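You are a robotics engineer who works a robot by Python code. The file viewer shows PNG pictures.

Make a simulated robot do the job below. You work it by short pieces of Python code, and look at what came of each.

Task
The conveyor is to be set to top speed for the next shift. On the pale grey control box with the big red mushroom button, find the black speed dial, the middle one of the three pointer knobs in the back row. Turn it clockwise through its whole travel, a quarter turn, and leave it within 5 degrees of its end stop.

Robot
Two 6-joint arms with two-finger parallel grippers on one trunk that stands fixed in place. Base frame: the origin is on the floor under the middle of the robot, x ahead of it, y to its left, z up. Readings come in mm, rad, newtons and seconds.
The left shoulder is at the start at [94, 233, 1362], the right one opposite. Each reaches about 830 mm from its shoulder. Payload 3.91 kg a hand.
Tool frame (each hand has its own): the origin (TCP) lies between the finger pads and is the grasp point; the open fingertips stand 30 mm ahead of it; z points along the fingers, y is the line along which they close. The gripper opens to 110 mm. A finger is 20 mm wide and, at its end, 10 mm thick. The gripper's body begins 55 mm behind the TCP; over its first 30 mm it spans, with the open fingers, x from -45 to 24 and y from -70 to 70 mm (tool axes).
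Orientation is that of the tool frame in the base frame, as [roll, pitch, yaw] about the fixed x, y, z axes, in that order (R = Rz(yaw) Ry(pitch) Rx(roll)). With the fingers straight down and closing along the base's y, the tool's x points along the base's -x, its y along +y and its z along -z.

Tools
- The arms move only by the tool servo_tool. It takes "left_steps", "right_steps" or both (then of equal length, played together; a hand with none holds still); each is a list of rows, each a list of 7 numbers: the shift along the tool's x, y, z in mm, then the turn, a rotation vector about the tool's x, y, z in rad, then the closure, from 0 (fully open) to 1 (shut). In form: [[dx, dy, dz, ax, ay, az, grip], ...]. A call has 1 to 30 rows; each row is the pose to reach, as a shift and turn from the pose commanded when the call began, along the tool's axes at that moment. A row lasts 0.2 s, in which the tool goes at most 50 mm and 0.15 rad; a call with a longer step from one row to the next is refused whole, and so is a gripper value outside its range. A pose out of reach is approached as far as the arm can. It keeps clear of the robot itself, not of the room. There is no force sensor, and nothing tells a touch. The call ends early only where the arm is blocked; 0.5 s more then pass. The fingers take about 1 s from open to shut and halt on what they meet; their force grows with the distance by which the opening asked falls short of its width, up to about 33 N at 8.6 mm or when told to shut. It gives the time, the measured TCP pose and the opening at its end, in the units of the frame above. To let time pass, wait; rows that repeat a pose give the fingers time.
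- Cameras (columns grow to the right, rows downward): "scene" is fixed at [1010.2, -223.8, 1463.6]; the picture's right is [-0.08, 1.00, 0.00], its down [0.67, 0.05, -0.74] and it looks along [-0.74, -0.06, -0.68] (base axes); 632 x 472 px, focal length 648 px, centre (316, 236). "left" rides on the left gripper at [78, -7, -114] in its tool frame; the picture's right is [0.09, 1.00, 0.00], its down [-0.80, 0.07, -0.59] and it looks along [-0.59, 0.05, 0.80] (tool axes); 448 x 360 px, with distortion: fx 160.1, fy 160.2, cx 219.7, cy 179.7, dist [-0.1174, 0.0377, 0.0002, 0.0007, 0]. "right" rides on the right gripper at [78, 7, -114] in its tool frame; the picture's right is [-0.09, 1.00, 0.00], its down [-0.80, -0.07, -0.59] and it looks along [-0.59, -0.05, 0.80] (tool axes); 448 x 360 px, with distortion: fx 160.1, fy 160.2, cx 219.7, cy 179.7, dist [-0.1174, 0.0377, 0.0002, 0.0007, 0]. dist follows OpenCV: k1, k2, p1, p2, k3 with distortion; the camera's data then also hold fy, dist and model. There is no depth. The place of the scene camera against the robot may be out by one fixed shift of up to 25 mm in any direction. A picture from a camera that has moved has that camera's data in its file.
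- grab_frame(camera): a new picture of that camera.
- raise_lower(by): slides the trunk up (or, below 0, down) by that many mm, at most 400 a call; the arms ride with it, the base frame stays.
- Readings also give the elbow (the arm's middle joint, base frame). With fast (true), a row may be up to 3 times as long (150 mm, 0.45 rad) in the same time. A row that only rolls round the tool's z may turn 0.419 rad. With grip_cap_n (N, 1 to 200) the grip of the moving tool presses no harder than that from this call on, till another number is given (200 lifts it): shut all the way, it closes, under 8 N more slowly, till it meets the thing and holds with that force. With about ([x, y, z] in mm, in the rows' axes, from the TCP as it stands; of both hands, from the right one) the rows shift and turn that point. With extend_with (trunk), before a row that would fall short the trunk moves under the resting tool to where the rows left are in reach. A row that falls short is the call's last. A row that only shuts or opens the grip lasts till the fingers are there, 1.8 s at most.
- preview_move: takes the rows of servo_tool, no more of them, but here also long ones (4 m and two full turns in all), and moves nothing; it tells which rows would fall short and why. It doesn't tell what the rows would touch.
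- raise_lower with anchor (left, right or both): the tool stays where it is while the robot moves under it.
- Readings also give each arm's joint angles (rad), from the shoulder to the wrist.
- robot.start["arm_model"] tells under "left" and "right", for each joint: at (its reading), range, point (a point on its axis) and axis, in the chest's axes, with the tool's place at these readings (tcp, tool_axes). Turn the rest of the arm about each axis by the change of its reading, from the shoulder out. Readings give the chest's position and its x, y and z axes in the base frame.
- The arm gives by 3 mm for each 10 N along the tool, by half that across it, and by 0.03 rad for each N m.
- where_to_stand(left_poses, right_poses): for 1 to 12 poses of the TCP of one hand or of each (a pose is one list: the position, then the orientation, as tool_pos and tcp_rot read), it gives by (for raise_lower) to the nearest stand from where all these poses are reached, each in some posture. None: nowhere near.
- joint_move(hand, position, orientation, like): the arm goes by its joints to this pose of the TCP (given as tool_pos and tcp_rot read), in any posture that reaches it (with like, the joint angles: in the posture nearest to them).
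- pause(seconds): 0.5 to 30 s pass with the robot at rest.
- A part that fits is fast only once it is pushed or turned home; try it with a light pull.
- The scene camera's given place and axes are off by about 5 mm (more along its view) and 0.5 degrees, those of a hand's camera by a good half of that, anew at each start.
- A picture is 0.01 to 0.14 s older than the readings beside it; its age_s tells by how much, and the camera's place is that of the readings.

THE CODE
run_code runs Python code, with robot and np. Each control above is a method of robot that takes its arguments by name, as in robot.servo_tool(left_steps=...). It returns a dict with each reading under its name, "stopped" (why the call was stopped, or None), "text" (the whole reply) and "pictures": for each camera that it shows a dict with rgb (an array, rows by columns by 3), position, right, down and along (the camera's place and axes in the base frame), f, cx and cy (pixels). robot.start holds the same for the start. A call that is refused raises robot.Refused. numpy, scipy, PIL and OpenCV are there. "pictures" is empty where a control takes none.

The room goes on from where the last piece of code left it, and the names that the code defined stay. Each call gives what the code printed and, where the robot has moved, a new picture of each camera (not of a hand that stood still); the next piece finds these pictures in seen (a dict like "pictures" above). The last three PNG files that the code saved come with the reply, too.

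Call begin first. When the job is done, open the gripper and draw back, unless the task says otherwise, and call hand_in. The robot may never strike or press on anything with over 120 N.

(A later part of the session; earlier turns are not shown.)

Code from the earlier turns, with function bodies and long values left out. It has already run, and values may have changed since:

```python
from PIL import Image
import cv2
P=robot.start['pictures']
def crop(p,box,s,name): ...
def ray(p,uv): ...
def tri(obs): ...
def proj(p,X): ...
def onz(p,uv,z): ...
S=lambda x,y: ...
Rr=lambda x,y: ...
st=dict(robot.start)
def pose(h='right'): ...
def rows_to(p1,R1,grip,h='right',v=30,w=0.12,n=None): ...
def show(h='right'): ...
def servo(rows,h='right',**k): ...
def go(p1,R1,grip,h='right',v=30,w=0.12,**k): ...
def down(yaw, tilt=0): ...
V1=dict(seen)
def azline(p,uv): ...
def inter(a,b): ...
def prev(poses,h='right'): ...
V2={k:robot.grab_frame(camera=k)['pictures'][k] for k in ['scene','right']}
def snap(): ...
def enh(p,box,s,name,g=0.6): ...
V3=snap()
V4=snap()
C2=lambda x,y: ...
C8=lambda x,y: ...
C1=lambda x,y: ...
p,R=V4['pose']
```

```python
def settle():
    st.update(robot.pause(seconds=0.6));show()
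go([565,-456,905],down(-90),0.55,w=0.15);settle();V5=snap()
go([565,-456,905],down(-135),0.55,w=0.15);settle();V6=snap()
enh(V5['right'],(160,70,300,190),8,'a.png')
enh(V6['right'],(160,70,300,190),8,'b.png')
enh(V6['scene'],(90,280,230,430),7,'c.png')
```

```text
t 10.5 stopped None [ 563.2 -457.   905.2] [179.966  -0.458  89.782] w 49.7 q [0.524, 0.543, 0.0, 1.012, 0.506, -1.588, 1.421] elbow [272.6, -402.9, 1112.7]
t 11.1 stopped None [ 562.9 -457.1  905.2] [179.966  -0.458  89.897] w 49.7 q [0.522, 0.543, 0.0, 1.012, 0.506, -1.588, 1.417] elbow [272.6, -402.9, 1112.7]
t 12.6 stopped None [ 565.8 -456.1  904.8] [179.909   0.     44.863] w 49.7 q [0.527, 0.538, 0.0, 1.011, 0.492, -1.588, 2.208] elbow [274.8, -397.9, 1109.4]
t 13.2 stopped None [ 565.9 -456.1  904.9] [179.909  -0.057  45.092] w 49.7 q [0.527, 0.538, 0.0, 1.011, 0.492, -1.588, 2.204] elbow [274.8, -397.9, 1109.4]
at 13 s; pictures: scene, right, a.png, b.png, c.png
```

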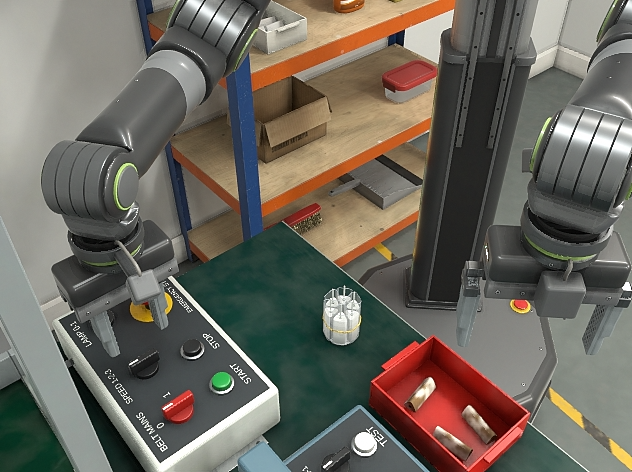

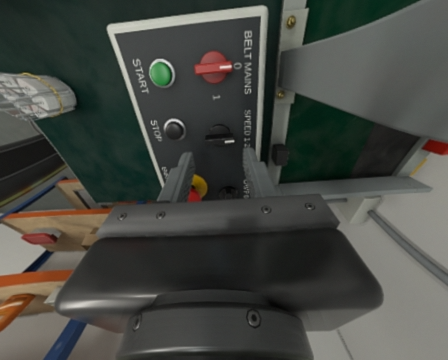

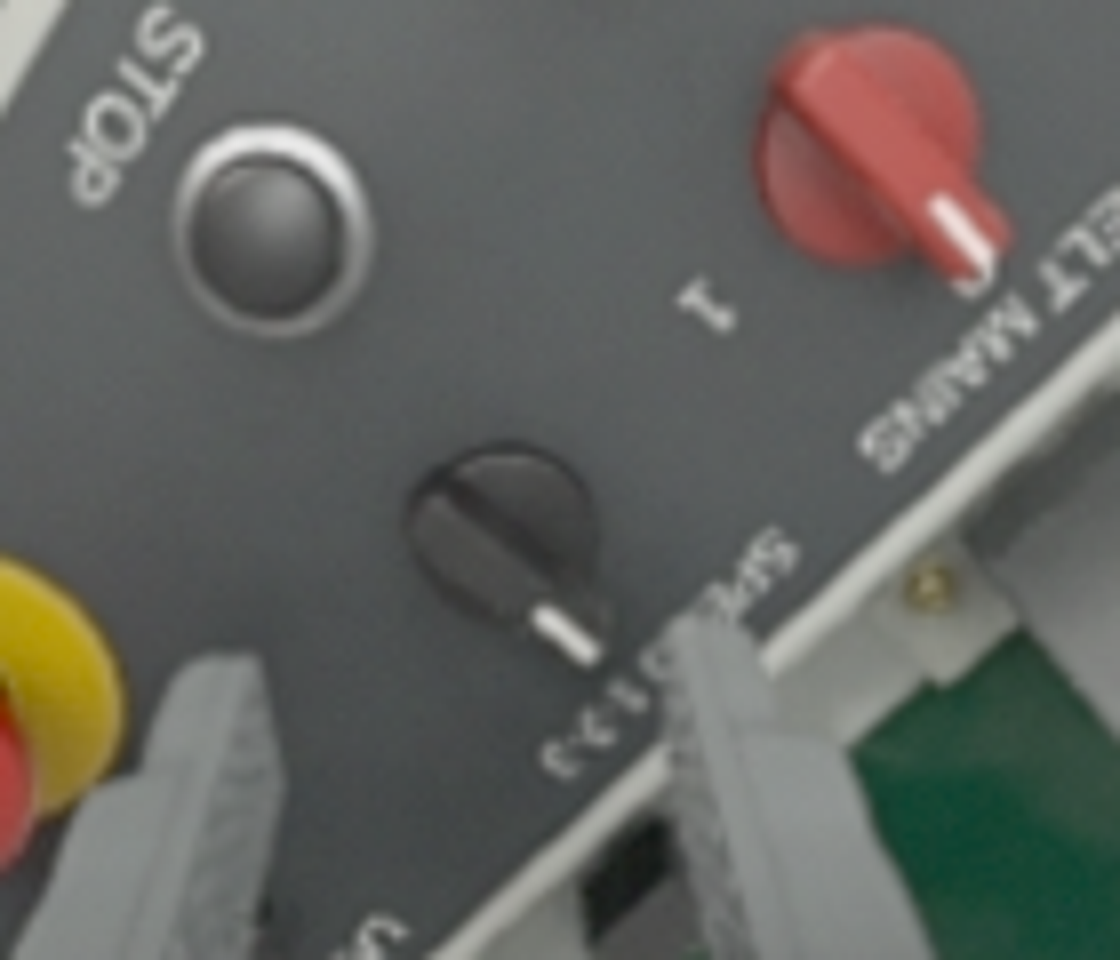

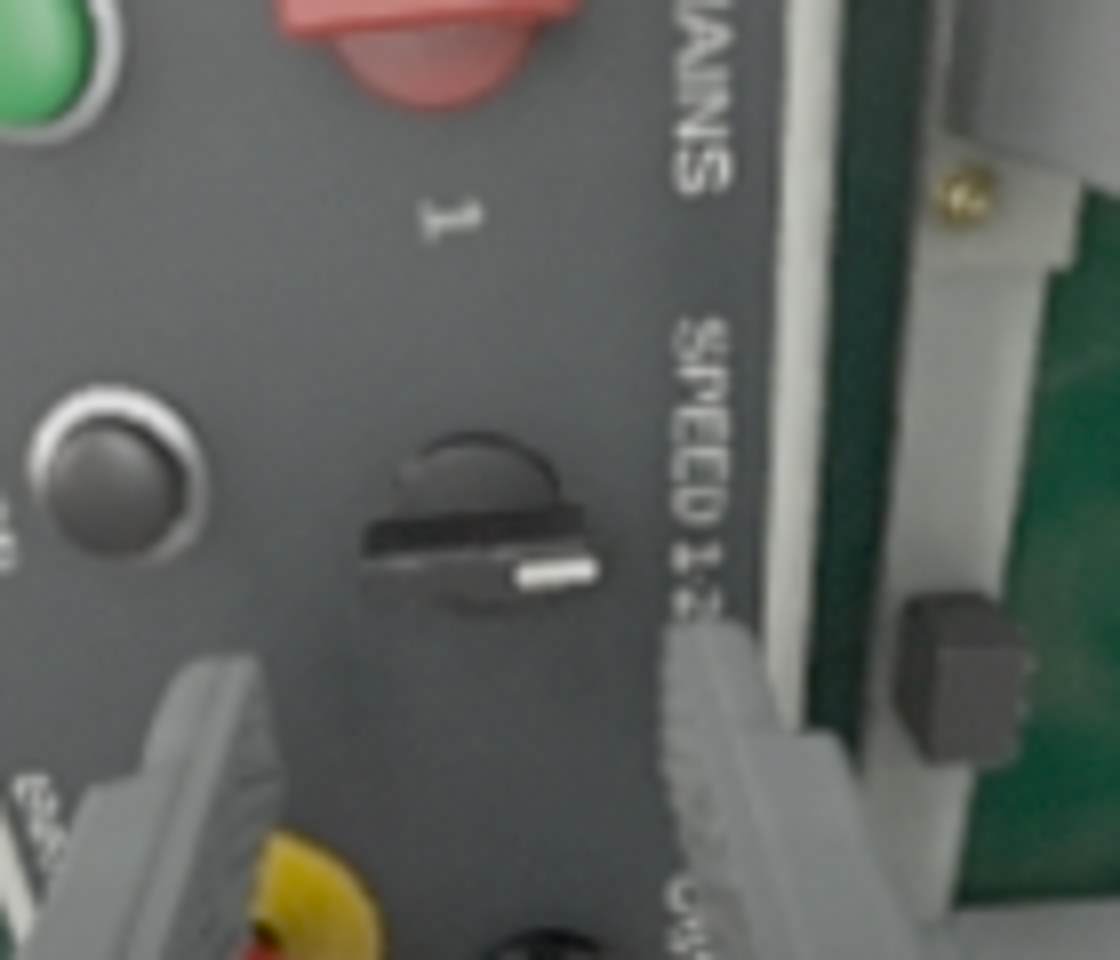

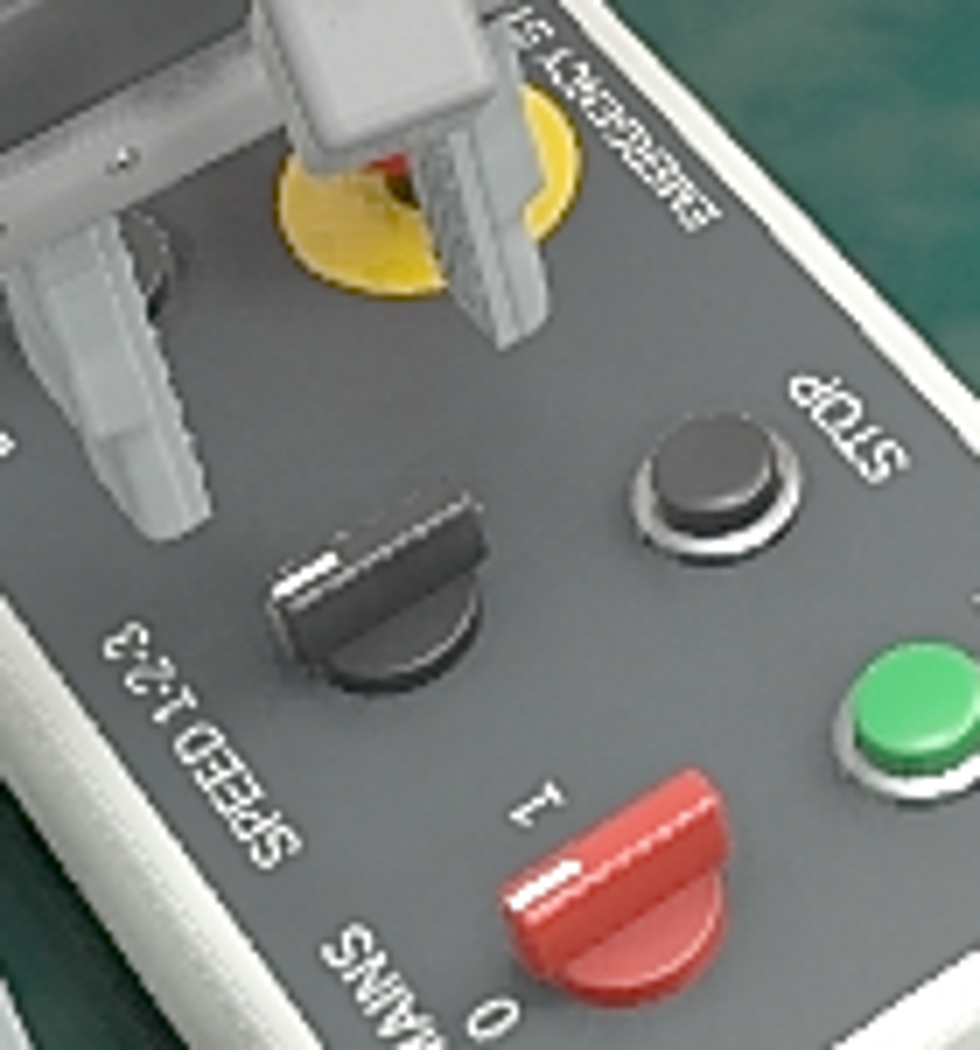

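```python
def T(lst,off=(0,0)):
    return tri([(V['right'],np.array(C8(*uv))+off) for V,uv in lst])
for off in [(0,0),(0.7,1.3)]:
    print('off',off)
    m=T([(V3,(511,602)),(V4,(529,700)),(V5,(567,636)),(V6,(557,572))],off);print('mark',m)
    print(' outer',T([(V3,(512,638)),(V4,(532,738)),(V5,(597,662)),(V6,(598,569))],off))
    print(' inner',T([(V3,(510,567)),(V4,(527,662)),(V5,(537,610)),(V6,(516,575))],off))
    print(' tail',T([(V3,(505,436)),(V4,(521,520)),(V6,(362,582))],off))
    print('1',T([(V3,(763,476)),(V4,(812,545)),(V5,(708,306)),(V6,(450,218))],off))
    print('stop',T([(V3,(566,150)),(V4,(594,186)),(V5,(265,238)),(V6,(114,487))],off))
    print('skirt',T([(V3,(511,497)),(V4,(527,575)),(V5,(503,535)),(V6,(479,520))],off))
# rectified top views
def rect(p,c,z,half=50,s=8,g=0.6,yaw=0):
    n=int(2*half*s);i,j=np.meshgrid(np.arange(n),np.arange(n),indexing='ij')
    a=(j-n/2+.5)/s;b=-(i-n/2+.5)/s;ca,sa=np.cos(np.radians(yaw)),np.sin(np.radians(yaw))
    X=np.stack([c[0]+ca*a-sa*b,c[1]+sa*a+ca*b,np.full(a.shape,z)],-1).reshape(-1,3)
    uv=proj(p,X).reshape(n,n,2).astype(np.float32)
    im=cv2.remap(p['rgb'],uv[...,0],uv[...,1],cv2.INTER_CUBIC)
    return (255*(im/255.)**g).astype(np.uint8)
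ims=[rect(V['right'],(566,-456),842,30,8) for V in (V3,V4,V5,V6)]
for im in ims:
    cv2.drawMarker(im,(240,240),(0,255,0),cv2.MARKER_CROSS,20)
Image.fromarray(np.vstack([np.hstack(ims[:2]),np.hstack(ims[2:])])).save('a.png')
ims=[rect(V['right'],(566,-456),821,160,1.8,yaw=-135) for V in (V2,V3,V4,V6)]
Image.fromarray(np.vstack([np.hstack(ims[:2]),np.hstack(ims[2:])])).save('b.png')
```

```text
off (0, 0)
mark (array([ 575.386, -461.834,  844.646]), [0.8, 0.2, 0.9, 1.5])
 outer (array([ 579.665, -466.168,  845.223]), [1.1, 0.2, 0.9, 1.8])
 inner (array([ 571.199, -457.44 ,  844.474]), [0.7, 0.2, 0.9, 1.3])
 tail (array([ 556.552, -441.191,  844.831]), [1.0, 0.5, 1.5])
1 (array([ 599.575, -421.567,  822.407]), [1.4, 0.2, 0.8, 1.6])
stop (array([ 537.981, -405.527,  829.024]), [1.3, 0.5, 1.3, 1.7])
skirt (array([ 567.925, -453.024,  825.184]), [1.1, 0.5, 1.8, 2.0])
off (0.7, 1.3)
mark (array([ 575.939, -461.628,  848.457]), [0.6, 0.5, 1.0, 0.9])
 outer (array([ 580.158, -465.879,  849.071]), [0.8, 0.5, 1.0, 1.2])
 inner (array([ 571.808, -457.318,  848.234]), [0.5, 0.5, 0.9, 0.7])
 tail (array([ 557.31 , -441.331,  848.321]), [0.7, 0.1, 0.8])
1 (array([ 599.685, -422.007,  826.847]), [1.2, 0.4, 0.7, 0.9])
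stop (array([ 539.   , -406.285,  832.788]), [0.9, 0.6, 1.1, 1.0])
skirt (array([ 568.62 , -452.987,  829.526]), [0.9, 0.5, 1.8, 1.3])
at 13 s; pictures: a.png, b.png
```

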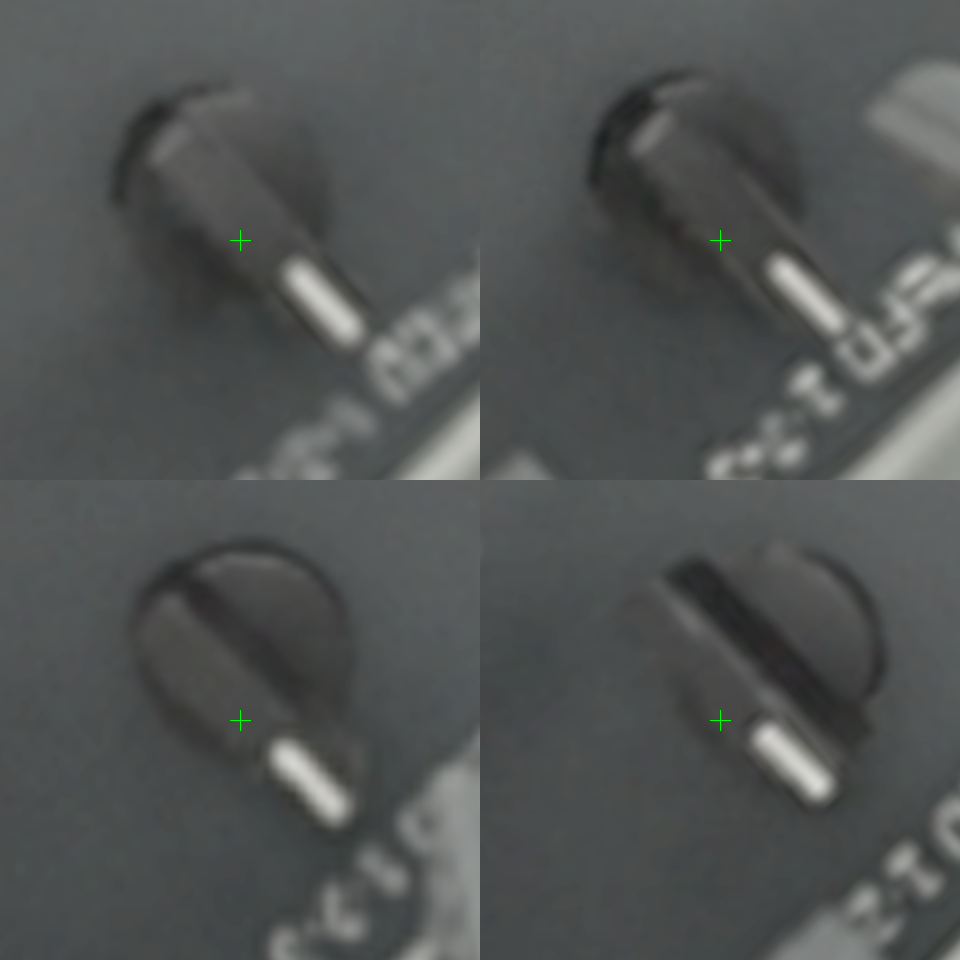

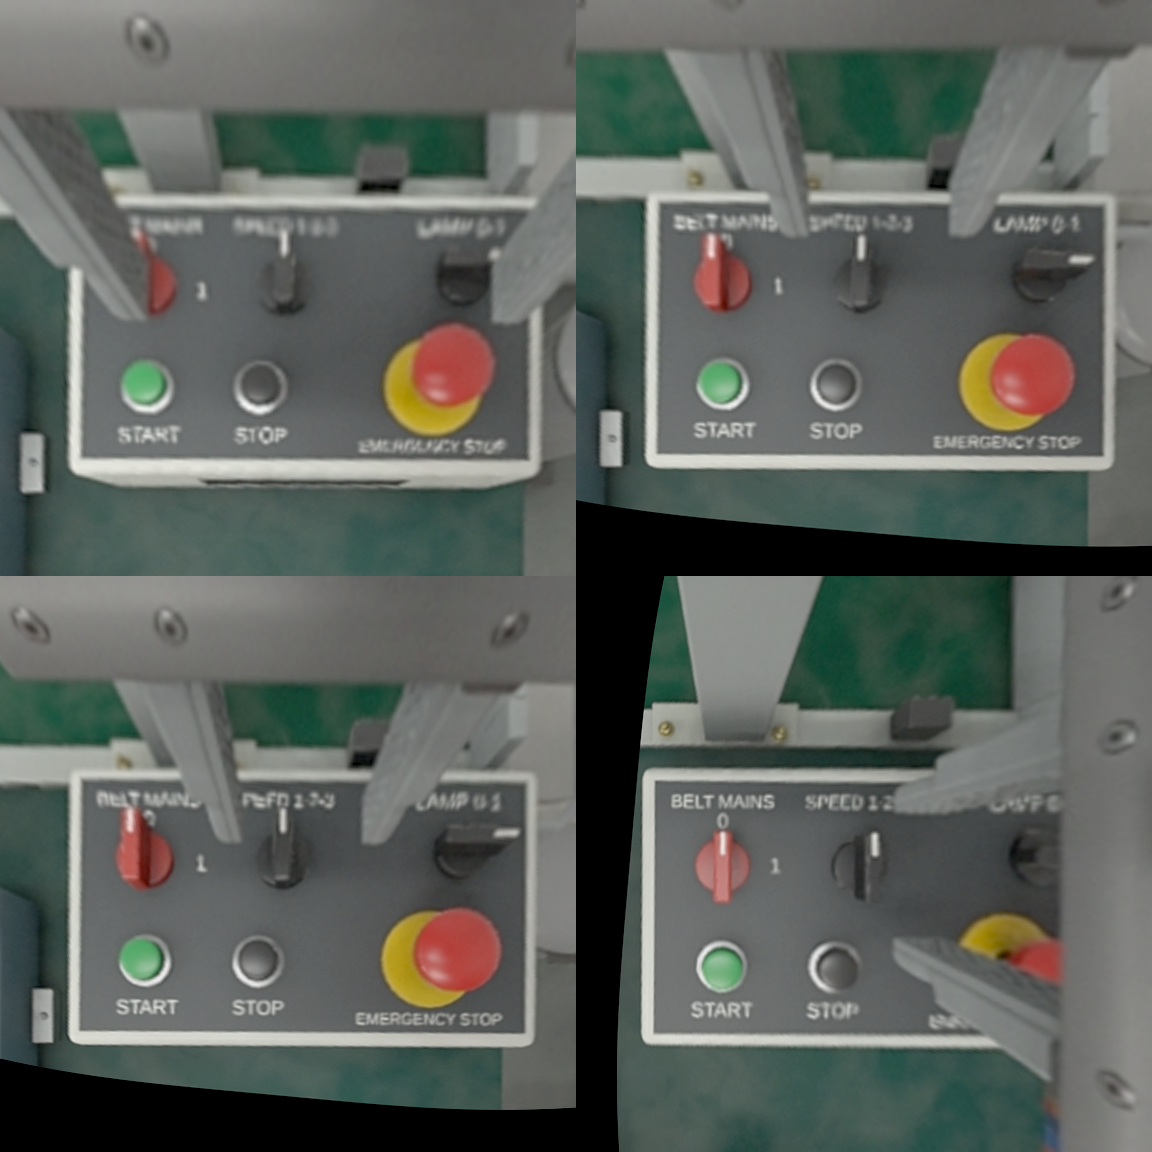

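```python
K=np.array([568.3,-453.3])
go([*K,900],down(-45.3),0.7,w=0.15);settle()
go([*K,884],down(-45.3),0.7,v=8);settle()
V7=snap()
enh(V7['right'],(160,90,300,210),8,'a.png')
enh(V7['scene'],(90,280,230,430),7,'c.png')
```

```text
t 15.8 stopped None [ 570.  -452.7  900.8] [-179.794   -0.172  134.588] w 32.8 q [0.545, 0.525, 0.0, 0.967, 0.48, -1.569, 0.632] elbow [282.0, -396.0, 1113.4]
t 16.4 stopped None [ 570.  -452.6  900.8] [-179.909   -0.172  134.416] w 32.8 q [0.546, 0.525, 0.0, 0.967, 0.48, -1.569, 0.635] elbow [282.0, -396.0, 1113.4]
t 17.4 stopped None [ 568.3 -453.2  884.5] [-179.909    0.458  135.046] w 32.8 q [0.538, 0.513, 0.0, 0.93, 0.466, -1.518, 0.614] elbow [278.2, -391.1, 1110.2]
t 18.0 stopped None [ 567.3 -454.9  883.7] [-179.909    0.401  134.932] w 32.8 q [0.536, 0.513, 0.0, 0.932, 0.466, -1.517, 0.614] elbow [277.1, -395.6, 1104.0]
at 18 s; pictures: scene, right, a.png, c.png
```

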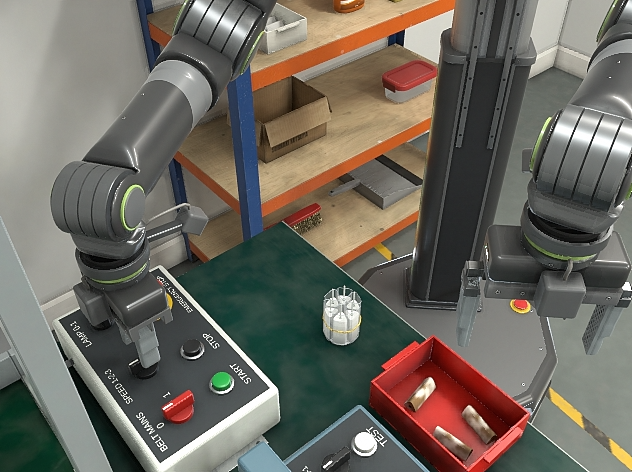

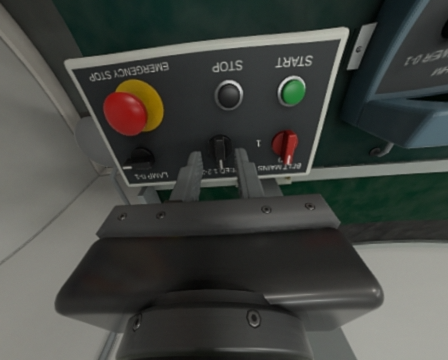

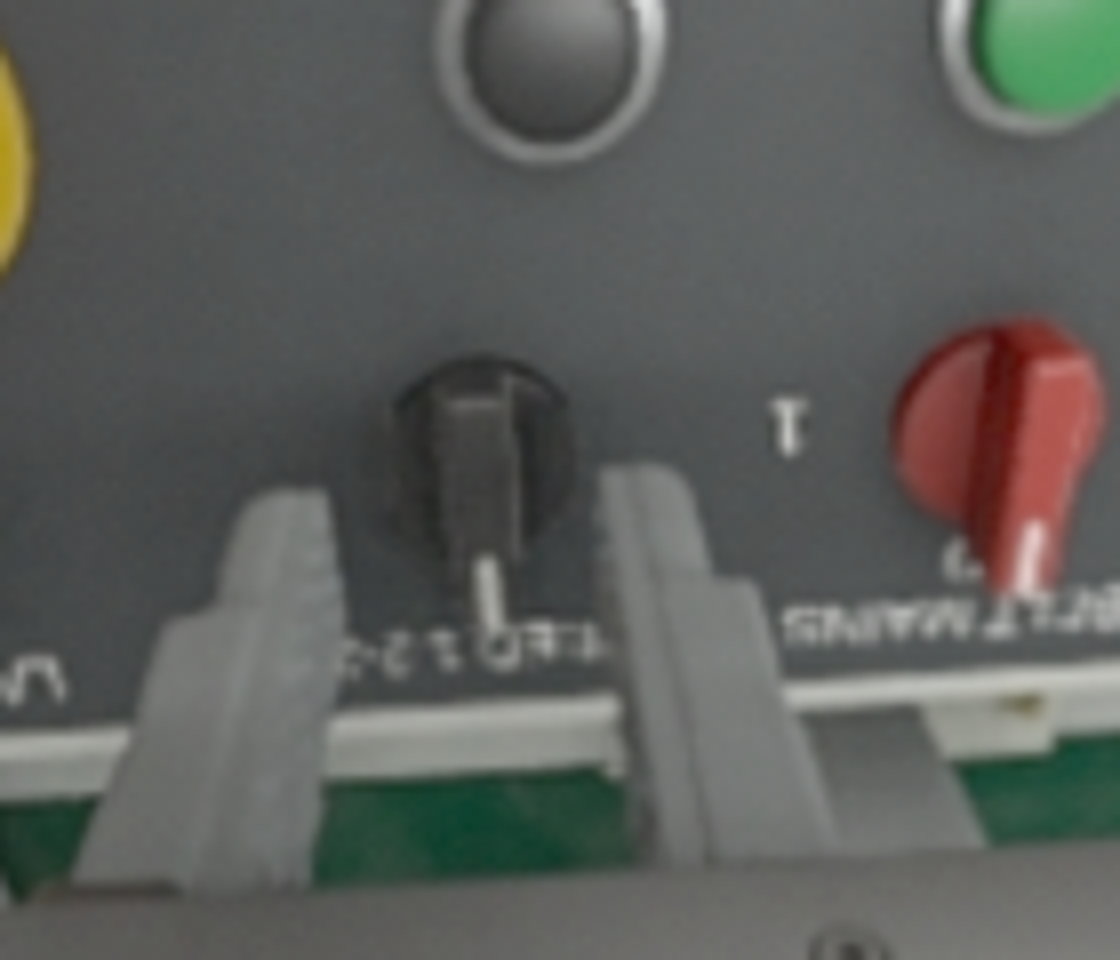

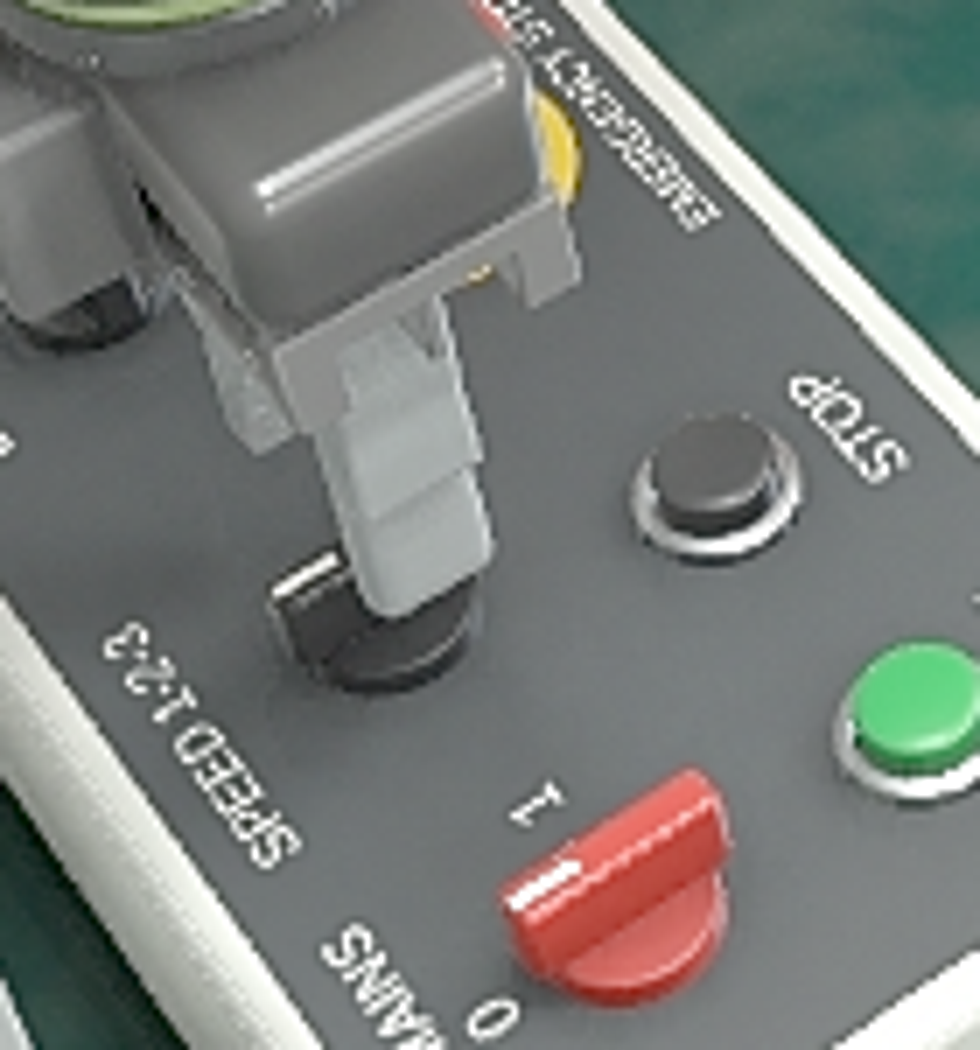

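```python
go([K[0]-0.3,K[1]-0.3,865.5],down(-45.3),0.7,v=5);settle()
V8=snap()
enh(V8['right'],(160,90,300,210),8,'a.png')
enh(V8['scene'],(90,280,230,430),7,'c.png')
```

```text
t 19.4 stopped None [ 567.3 -453.   865.1] [179.966  -0.057 134.645] w 32.8 q [0.553, 0.494, 0.0, 0.846, 0.457, -1.456, 0.597] elbow [285.3, -386.9, 1109.0]
t 20.0 stopped None [ 568.4 -451.6  865.7] [-179.909   -0.057  134.645] w 32.8 q [0.552, 0.494, 0.0, 0.852, 0.459, -1.457, 0.599] elbow [282.0, -383.8, 1107.6]
at 20 s; pictures: scene, right, a.png, c.png
```

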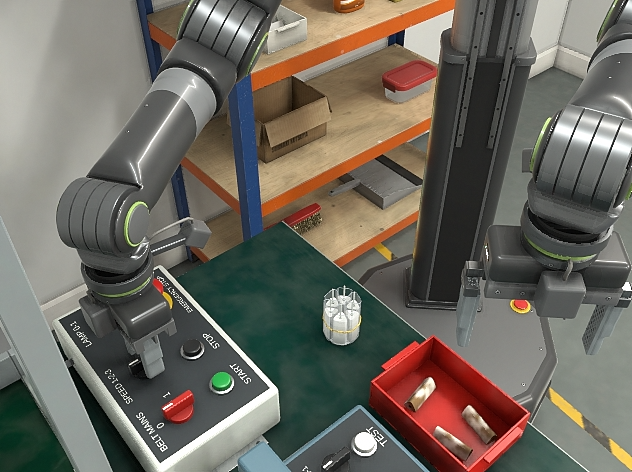

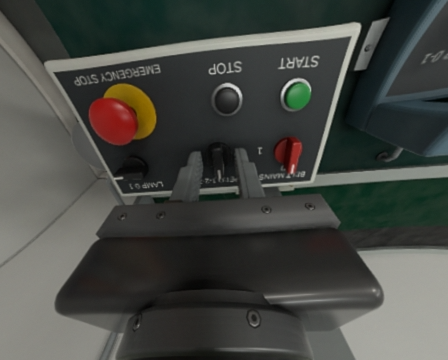

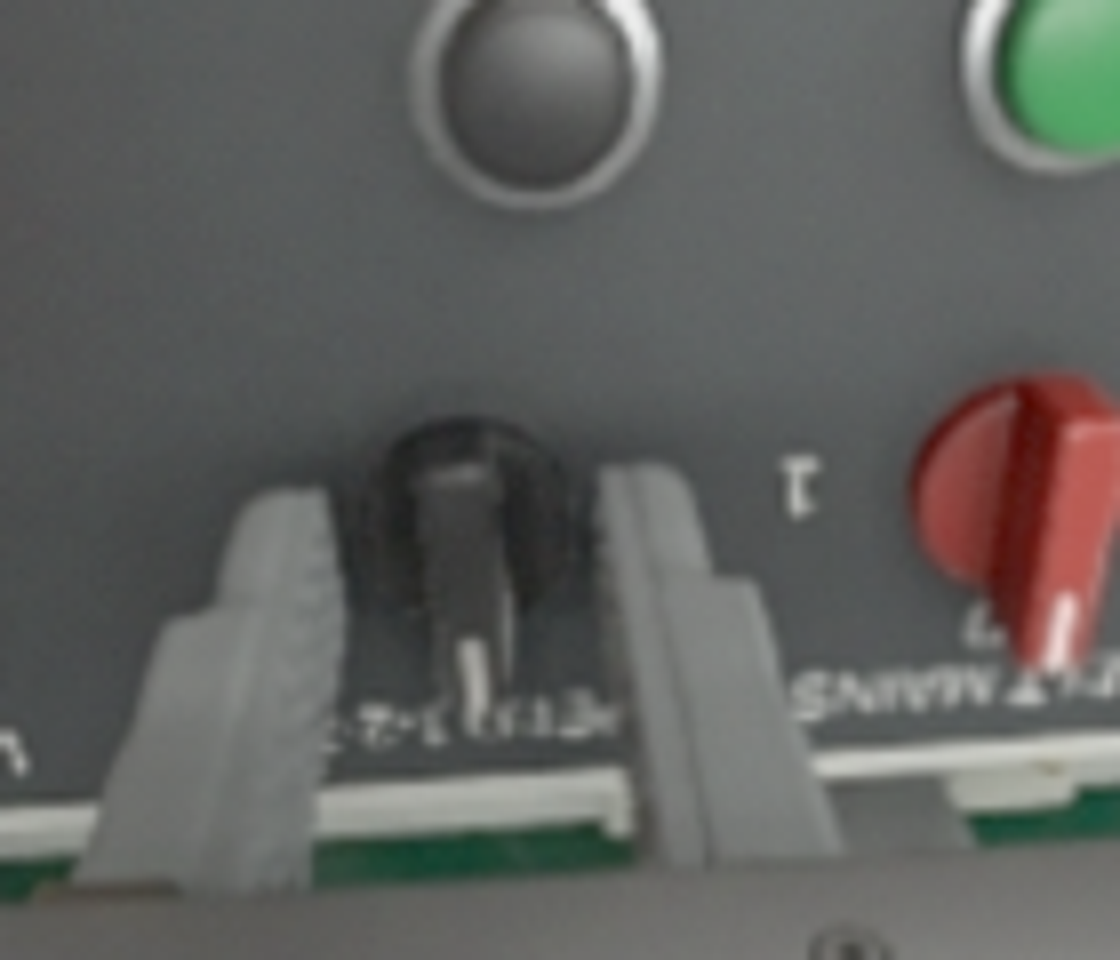

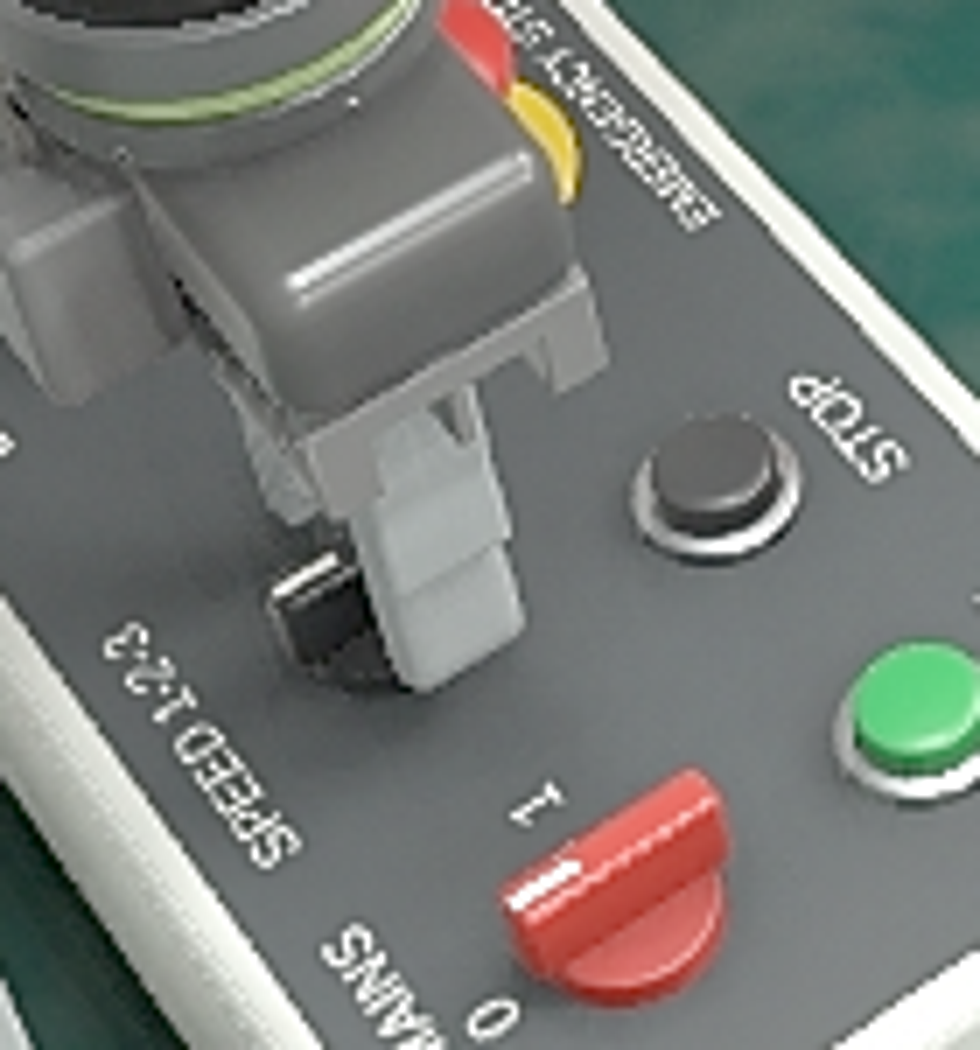

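```python
C7=lambda x,y:np.array((90+x/7-.5,280+y/7-.5))
p,R=V8['pose']
tip=p+R.apply([0,16.4+8,30])
off=proj(V8['scene'],tip)[0]-C7(474,663);print('scene offset px',off)
print(tri([(V8['scene'],C7(306,575)+off),(V8['right'],np.array((160+474/8-.5,90+678/8-.5))+[.7,1.3]),(V6['right'],np.array(C8(557,572))+[.7,1.3])]))
servo([[0,0,0,0,0,0,1.0]],grip_cap_n=16);settle()
V9=snap()
enh(V9['right'],(160,90,300,210),8,'a.png')
enh(V9['scene'],(90,280,230,430),7,'c.png')
```

```text
scene offset px [6.675 5.54 ]
(array([ 576.362, -463.068,  845.181]), [0.9, 0.9, 1.5])
t 22.1 stopped None [ 568.7 -452.1  866. ] [-179.966   -0.344  134.645] w 9.0 q [0.559, 0.496, 0.0, 0.838, 0.461, -1.459, 0.593] elbow [287.2, -381.7, 1110.1]
t 22.7 stopped None [ 568.7 -452.1  866. ] [-179.966   -0.344  134.645] w 9.0 q [0.559, 0.496, 0.0, 0.838, 0.459, -1.459, 0.593] elbow [287.2, -381.7, 1110.1]
at 23 s; pictures: scene, right, a.png, c.png
```

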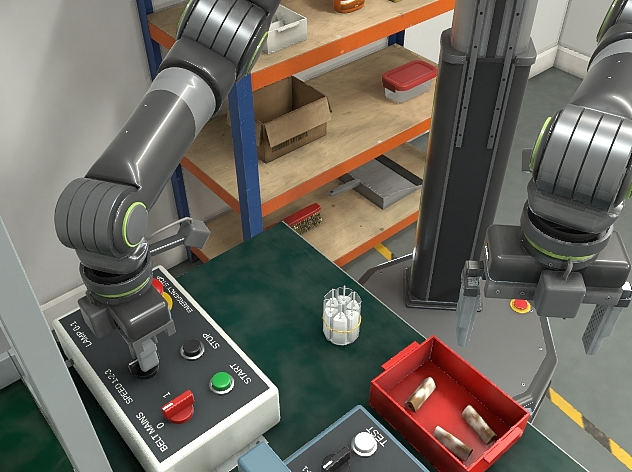

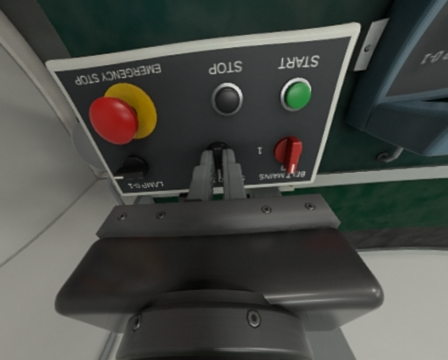

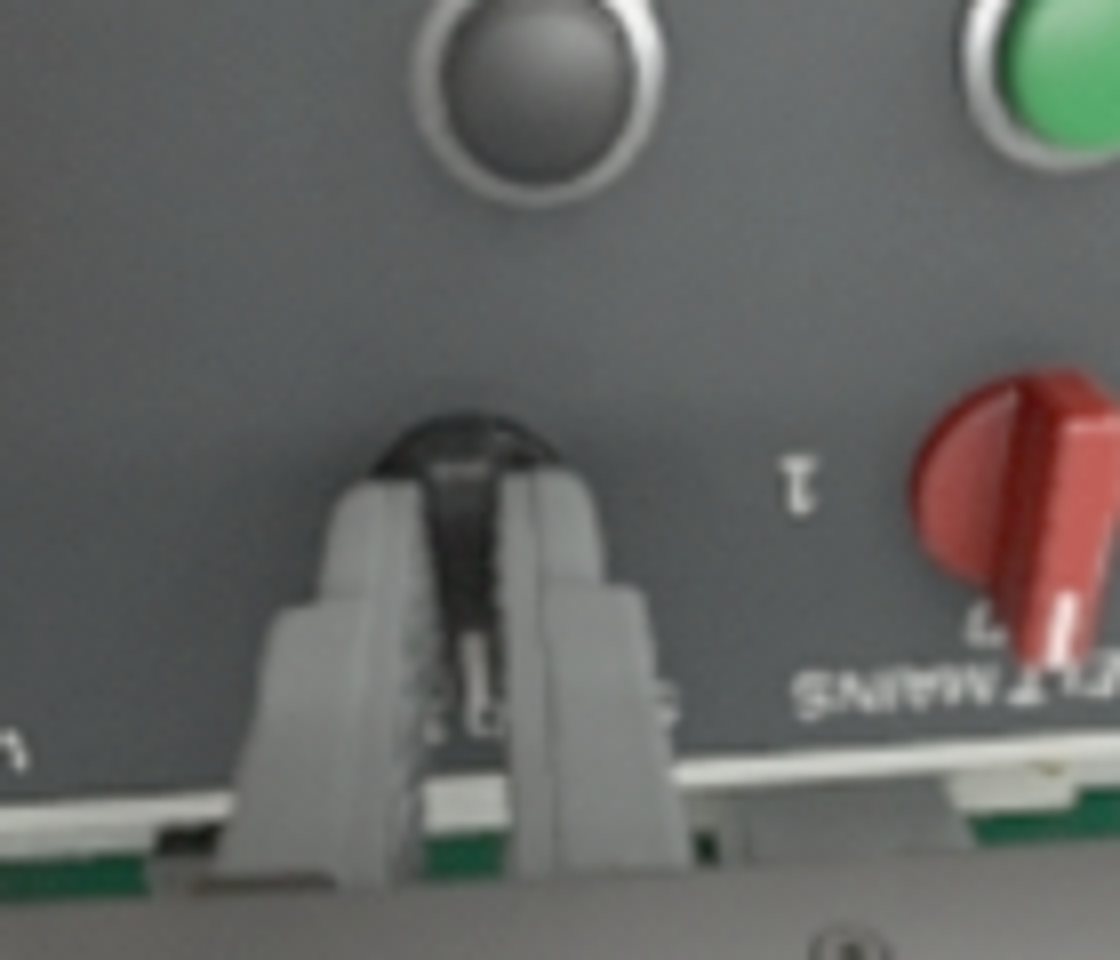

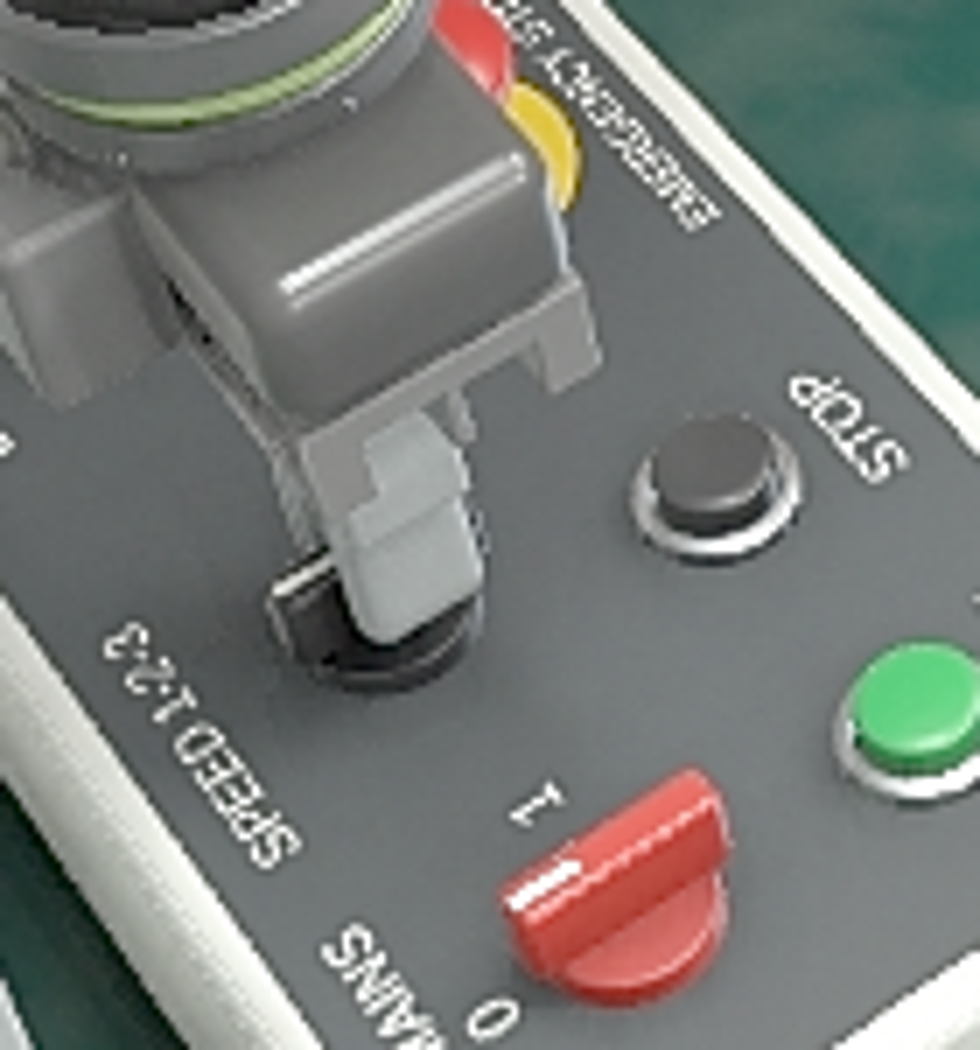

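```python
def turn(deg,step=3.0):
    n=int(np.ceil(abs(deg)/step))
    return servo([[0,0,0,0,0,float(np.radians(deg*i/n)),1.0] for i in range(1,n+1)])
turn(20);turn(25);settle()
V10=snap()
enh(V10['right'],(160,90,300,210),8,'a.png')
enh(V10['scene'],(90,280,230,430),7,'c.png')
```

```text
t 24.4 stopped None [ 568.5 -451.3  866. ] [179.966  -0.286 114.706] w 9.0 q [0.557, 0.496, 0.0, 0.841, 0.463, -1.457, 0.944] elbow [285.1, -387.1, 1110.2]
t 26.6 stopped None [ 569.7 -450.9  865.7] [179.68   -0.286  89.725] w 9.0 q [0.55, 0.497, 0.0, 0.853, 0.466, -1.456, 1.381] elbow [282.0, -388.8, 1109.8]
t 27.2 stopped None [ 569.7 -450.9  865.7] [179.737  -0.286  89.496] w 9.0 q [0.548, 0.497, 0.0, 0.855, 0.466, -1.456, 1.382] elbow [282.9, -384.6, 1108.9]
at 27 s; pictures: scene, right, a.png, c.png
```

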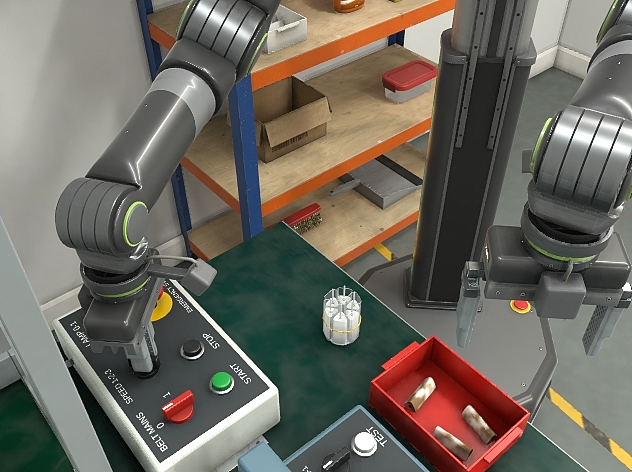

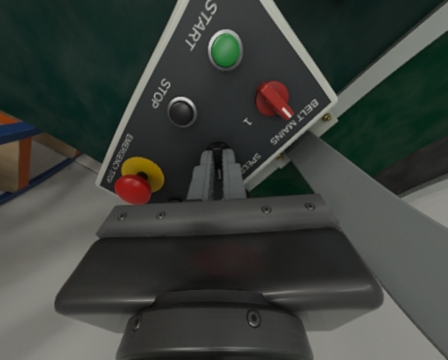

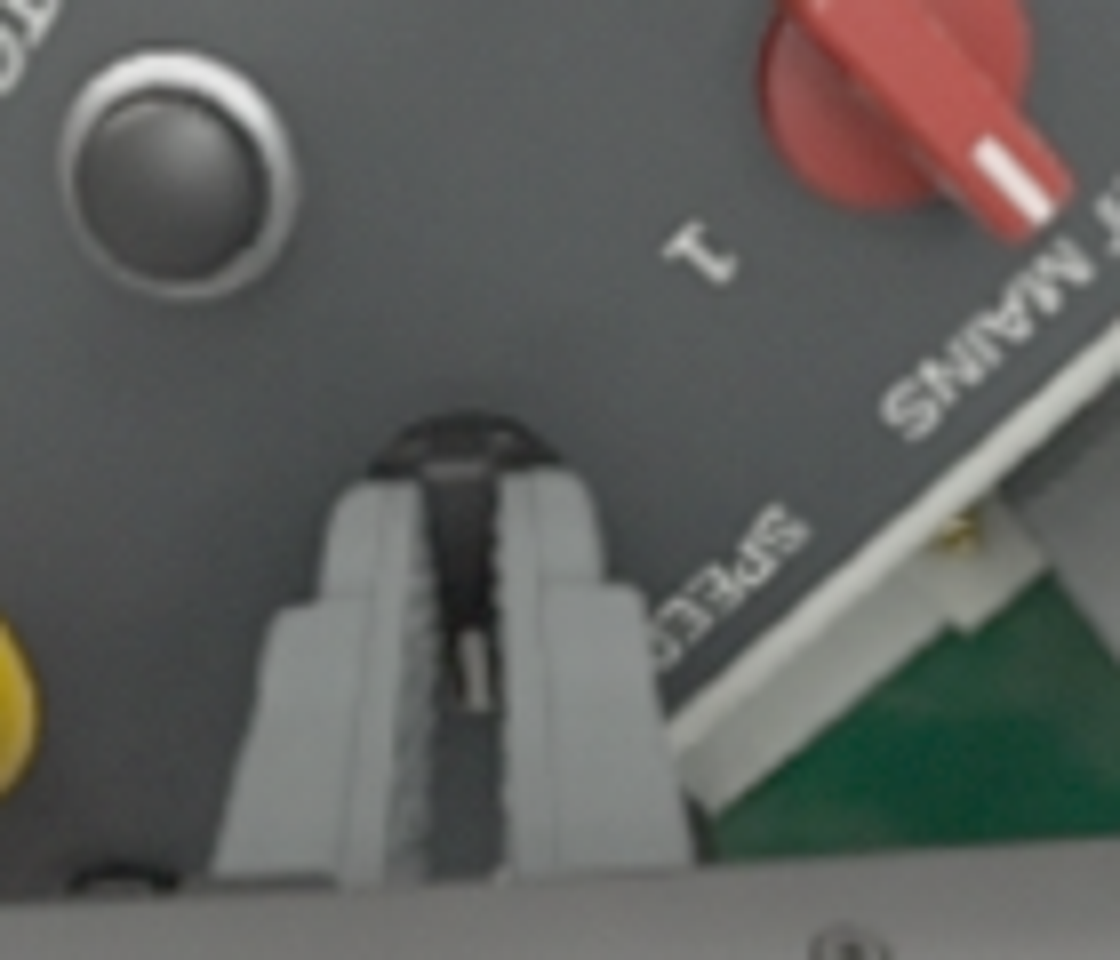

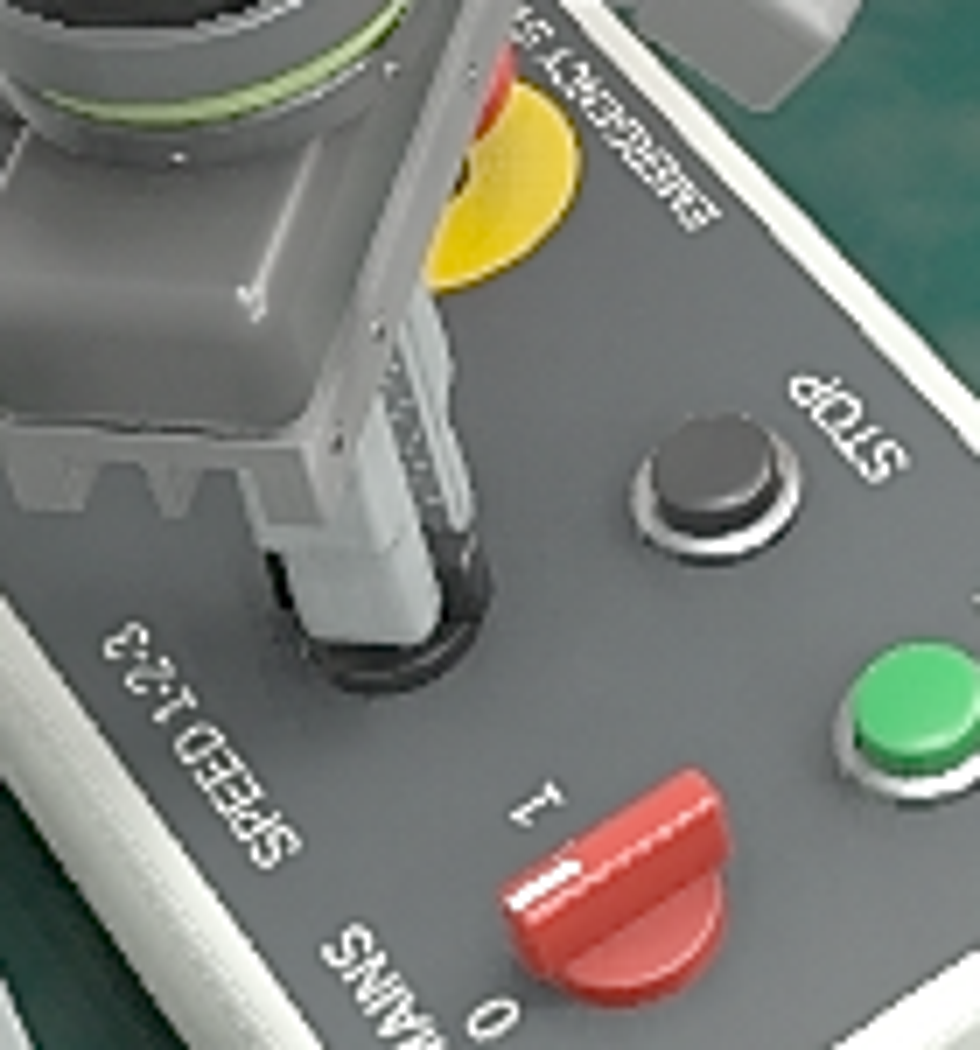

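```python
turn(25);turn(15)
for d in (3,2):
    turn(d,1.0)
    if st['right_width']>9.5 or st['stopped']: break
settle()
V11=snap()
enh(V11['right'],(160,90,300,210),8,'a.png')
enh(V11['scene'],(90,280,230,430),7,'c.png')
```

```text
t 29.3 stopped None [ 570.8 -451.7  866.4] [179.909  -0.401  64.802] w 9.0 q [0.555, 0.497, 0.0, 0.843, 0.466, -1.452, 1.812] elbow [288.0, -387.1, 1107.8]
t 30.6 stopped None [ 571.3 -452.1  866.4] [179.851  -0.401  49.389] w 9.0 q [0.553, 0.497, 0.0, 0.848, 0.464, -1.454, 2.084] elbow [288.0, -387.1, 1107.8]
t 31.4 stopped None [ 571.6 -452.   866. ] [179.794  -0.401  46.581] w 9.0 q [0.553, 0.497, 0.0, 0.848, 0.464, -1.454, 2.131] elbow [288.0, -387.1, 1107.8]
t 32.0 stopped None [ 571.6 -452.1  866. ] [179.851  -0.401  45.034] w 9.0 q [0.553, 0.497, 0.0, 0.848, 0.464, -1.452, 2.161] elbow [288.0, -387.1, 1107.8]
t 32.6 stopped None [ 571.6 -452.1  866. ] [179.851  -0.401  45.034] w 9.0 q [0.553, 0.497, 0.0, 0.848, 0.464, -1.452, 2.161] elbow [288.0, -387.1, 1107.8]
at 33 s; pictures: scene, right, a.png, c.png
```

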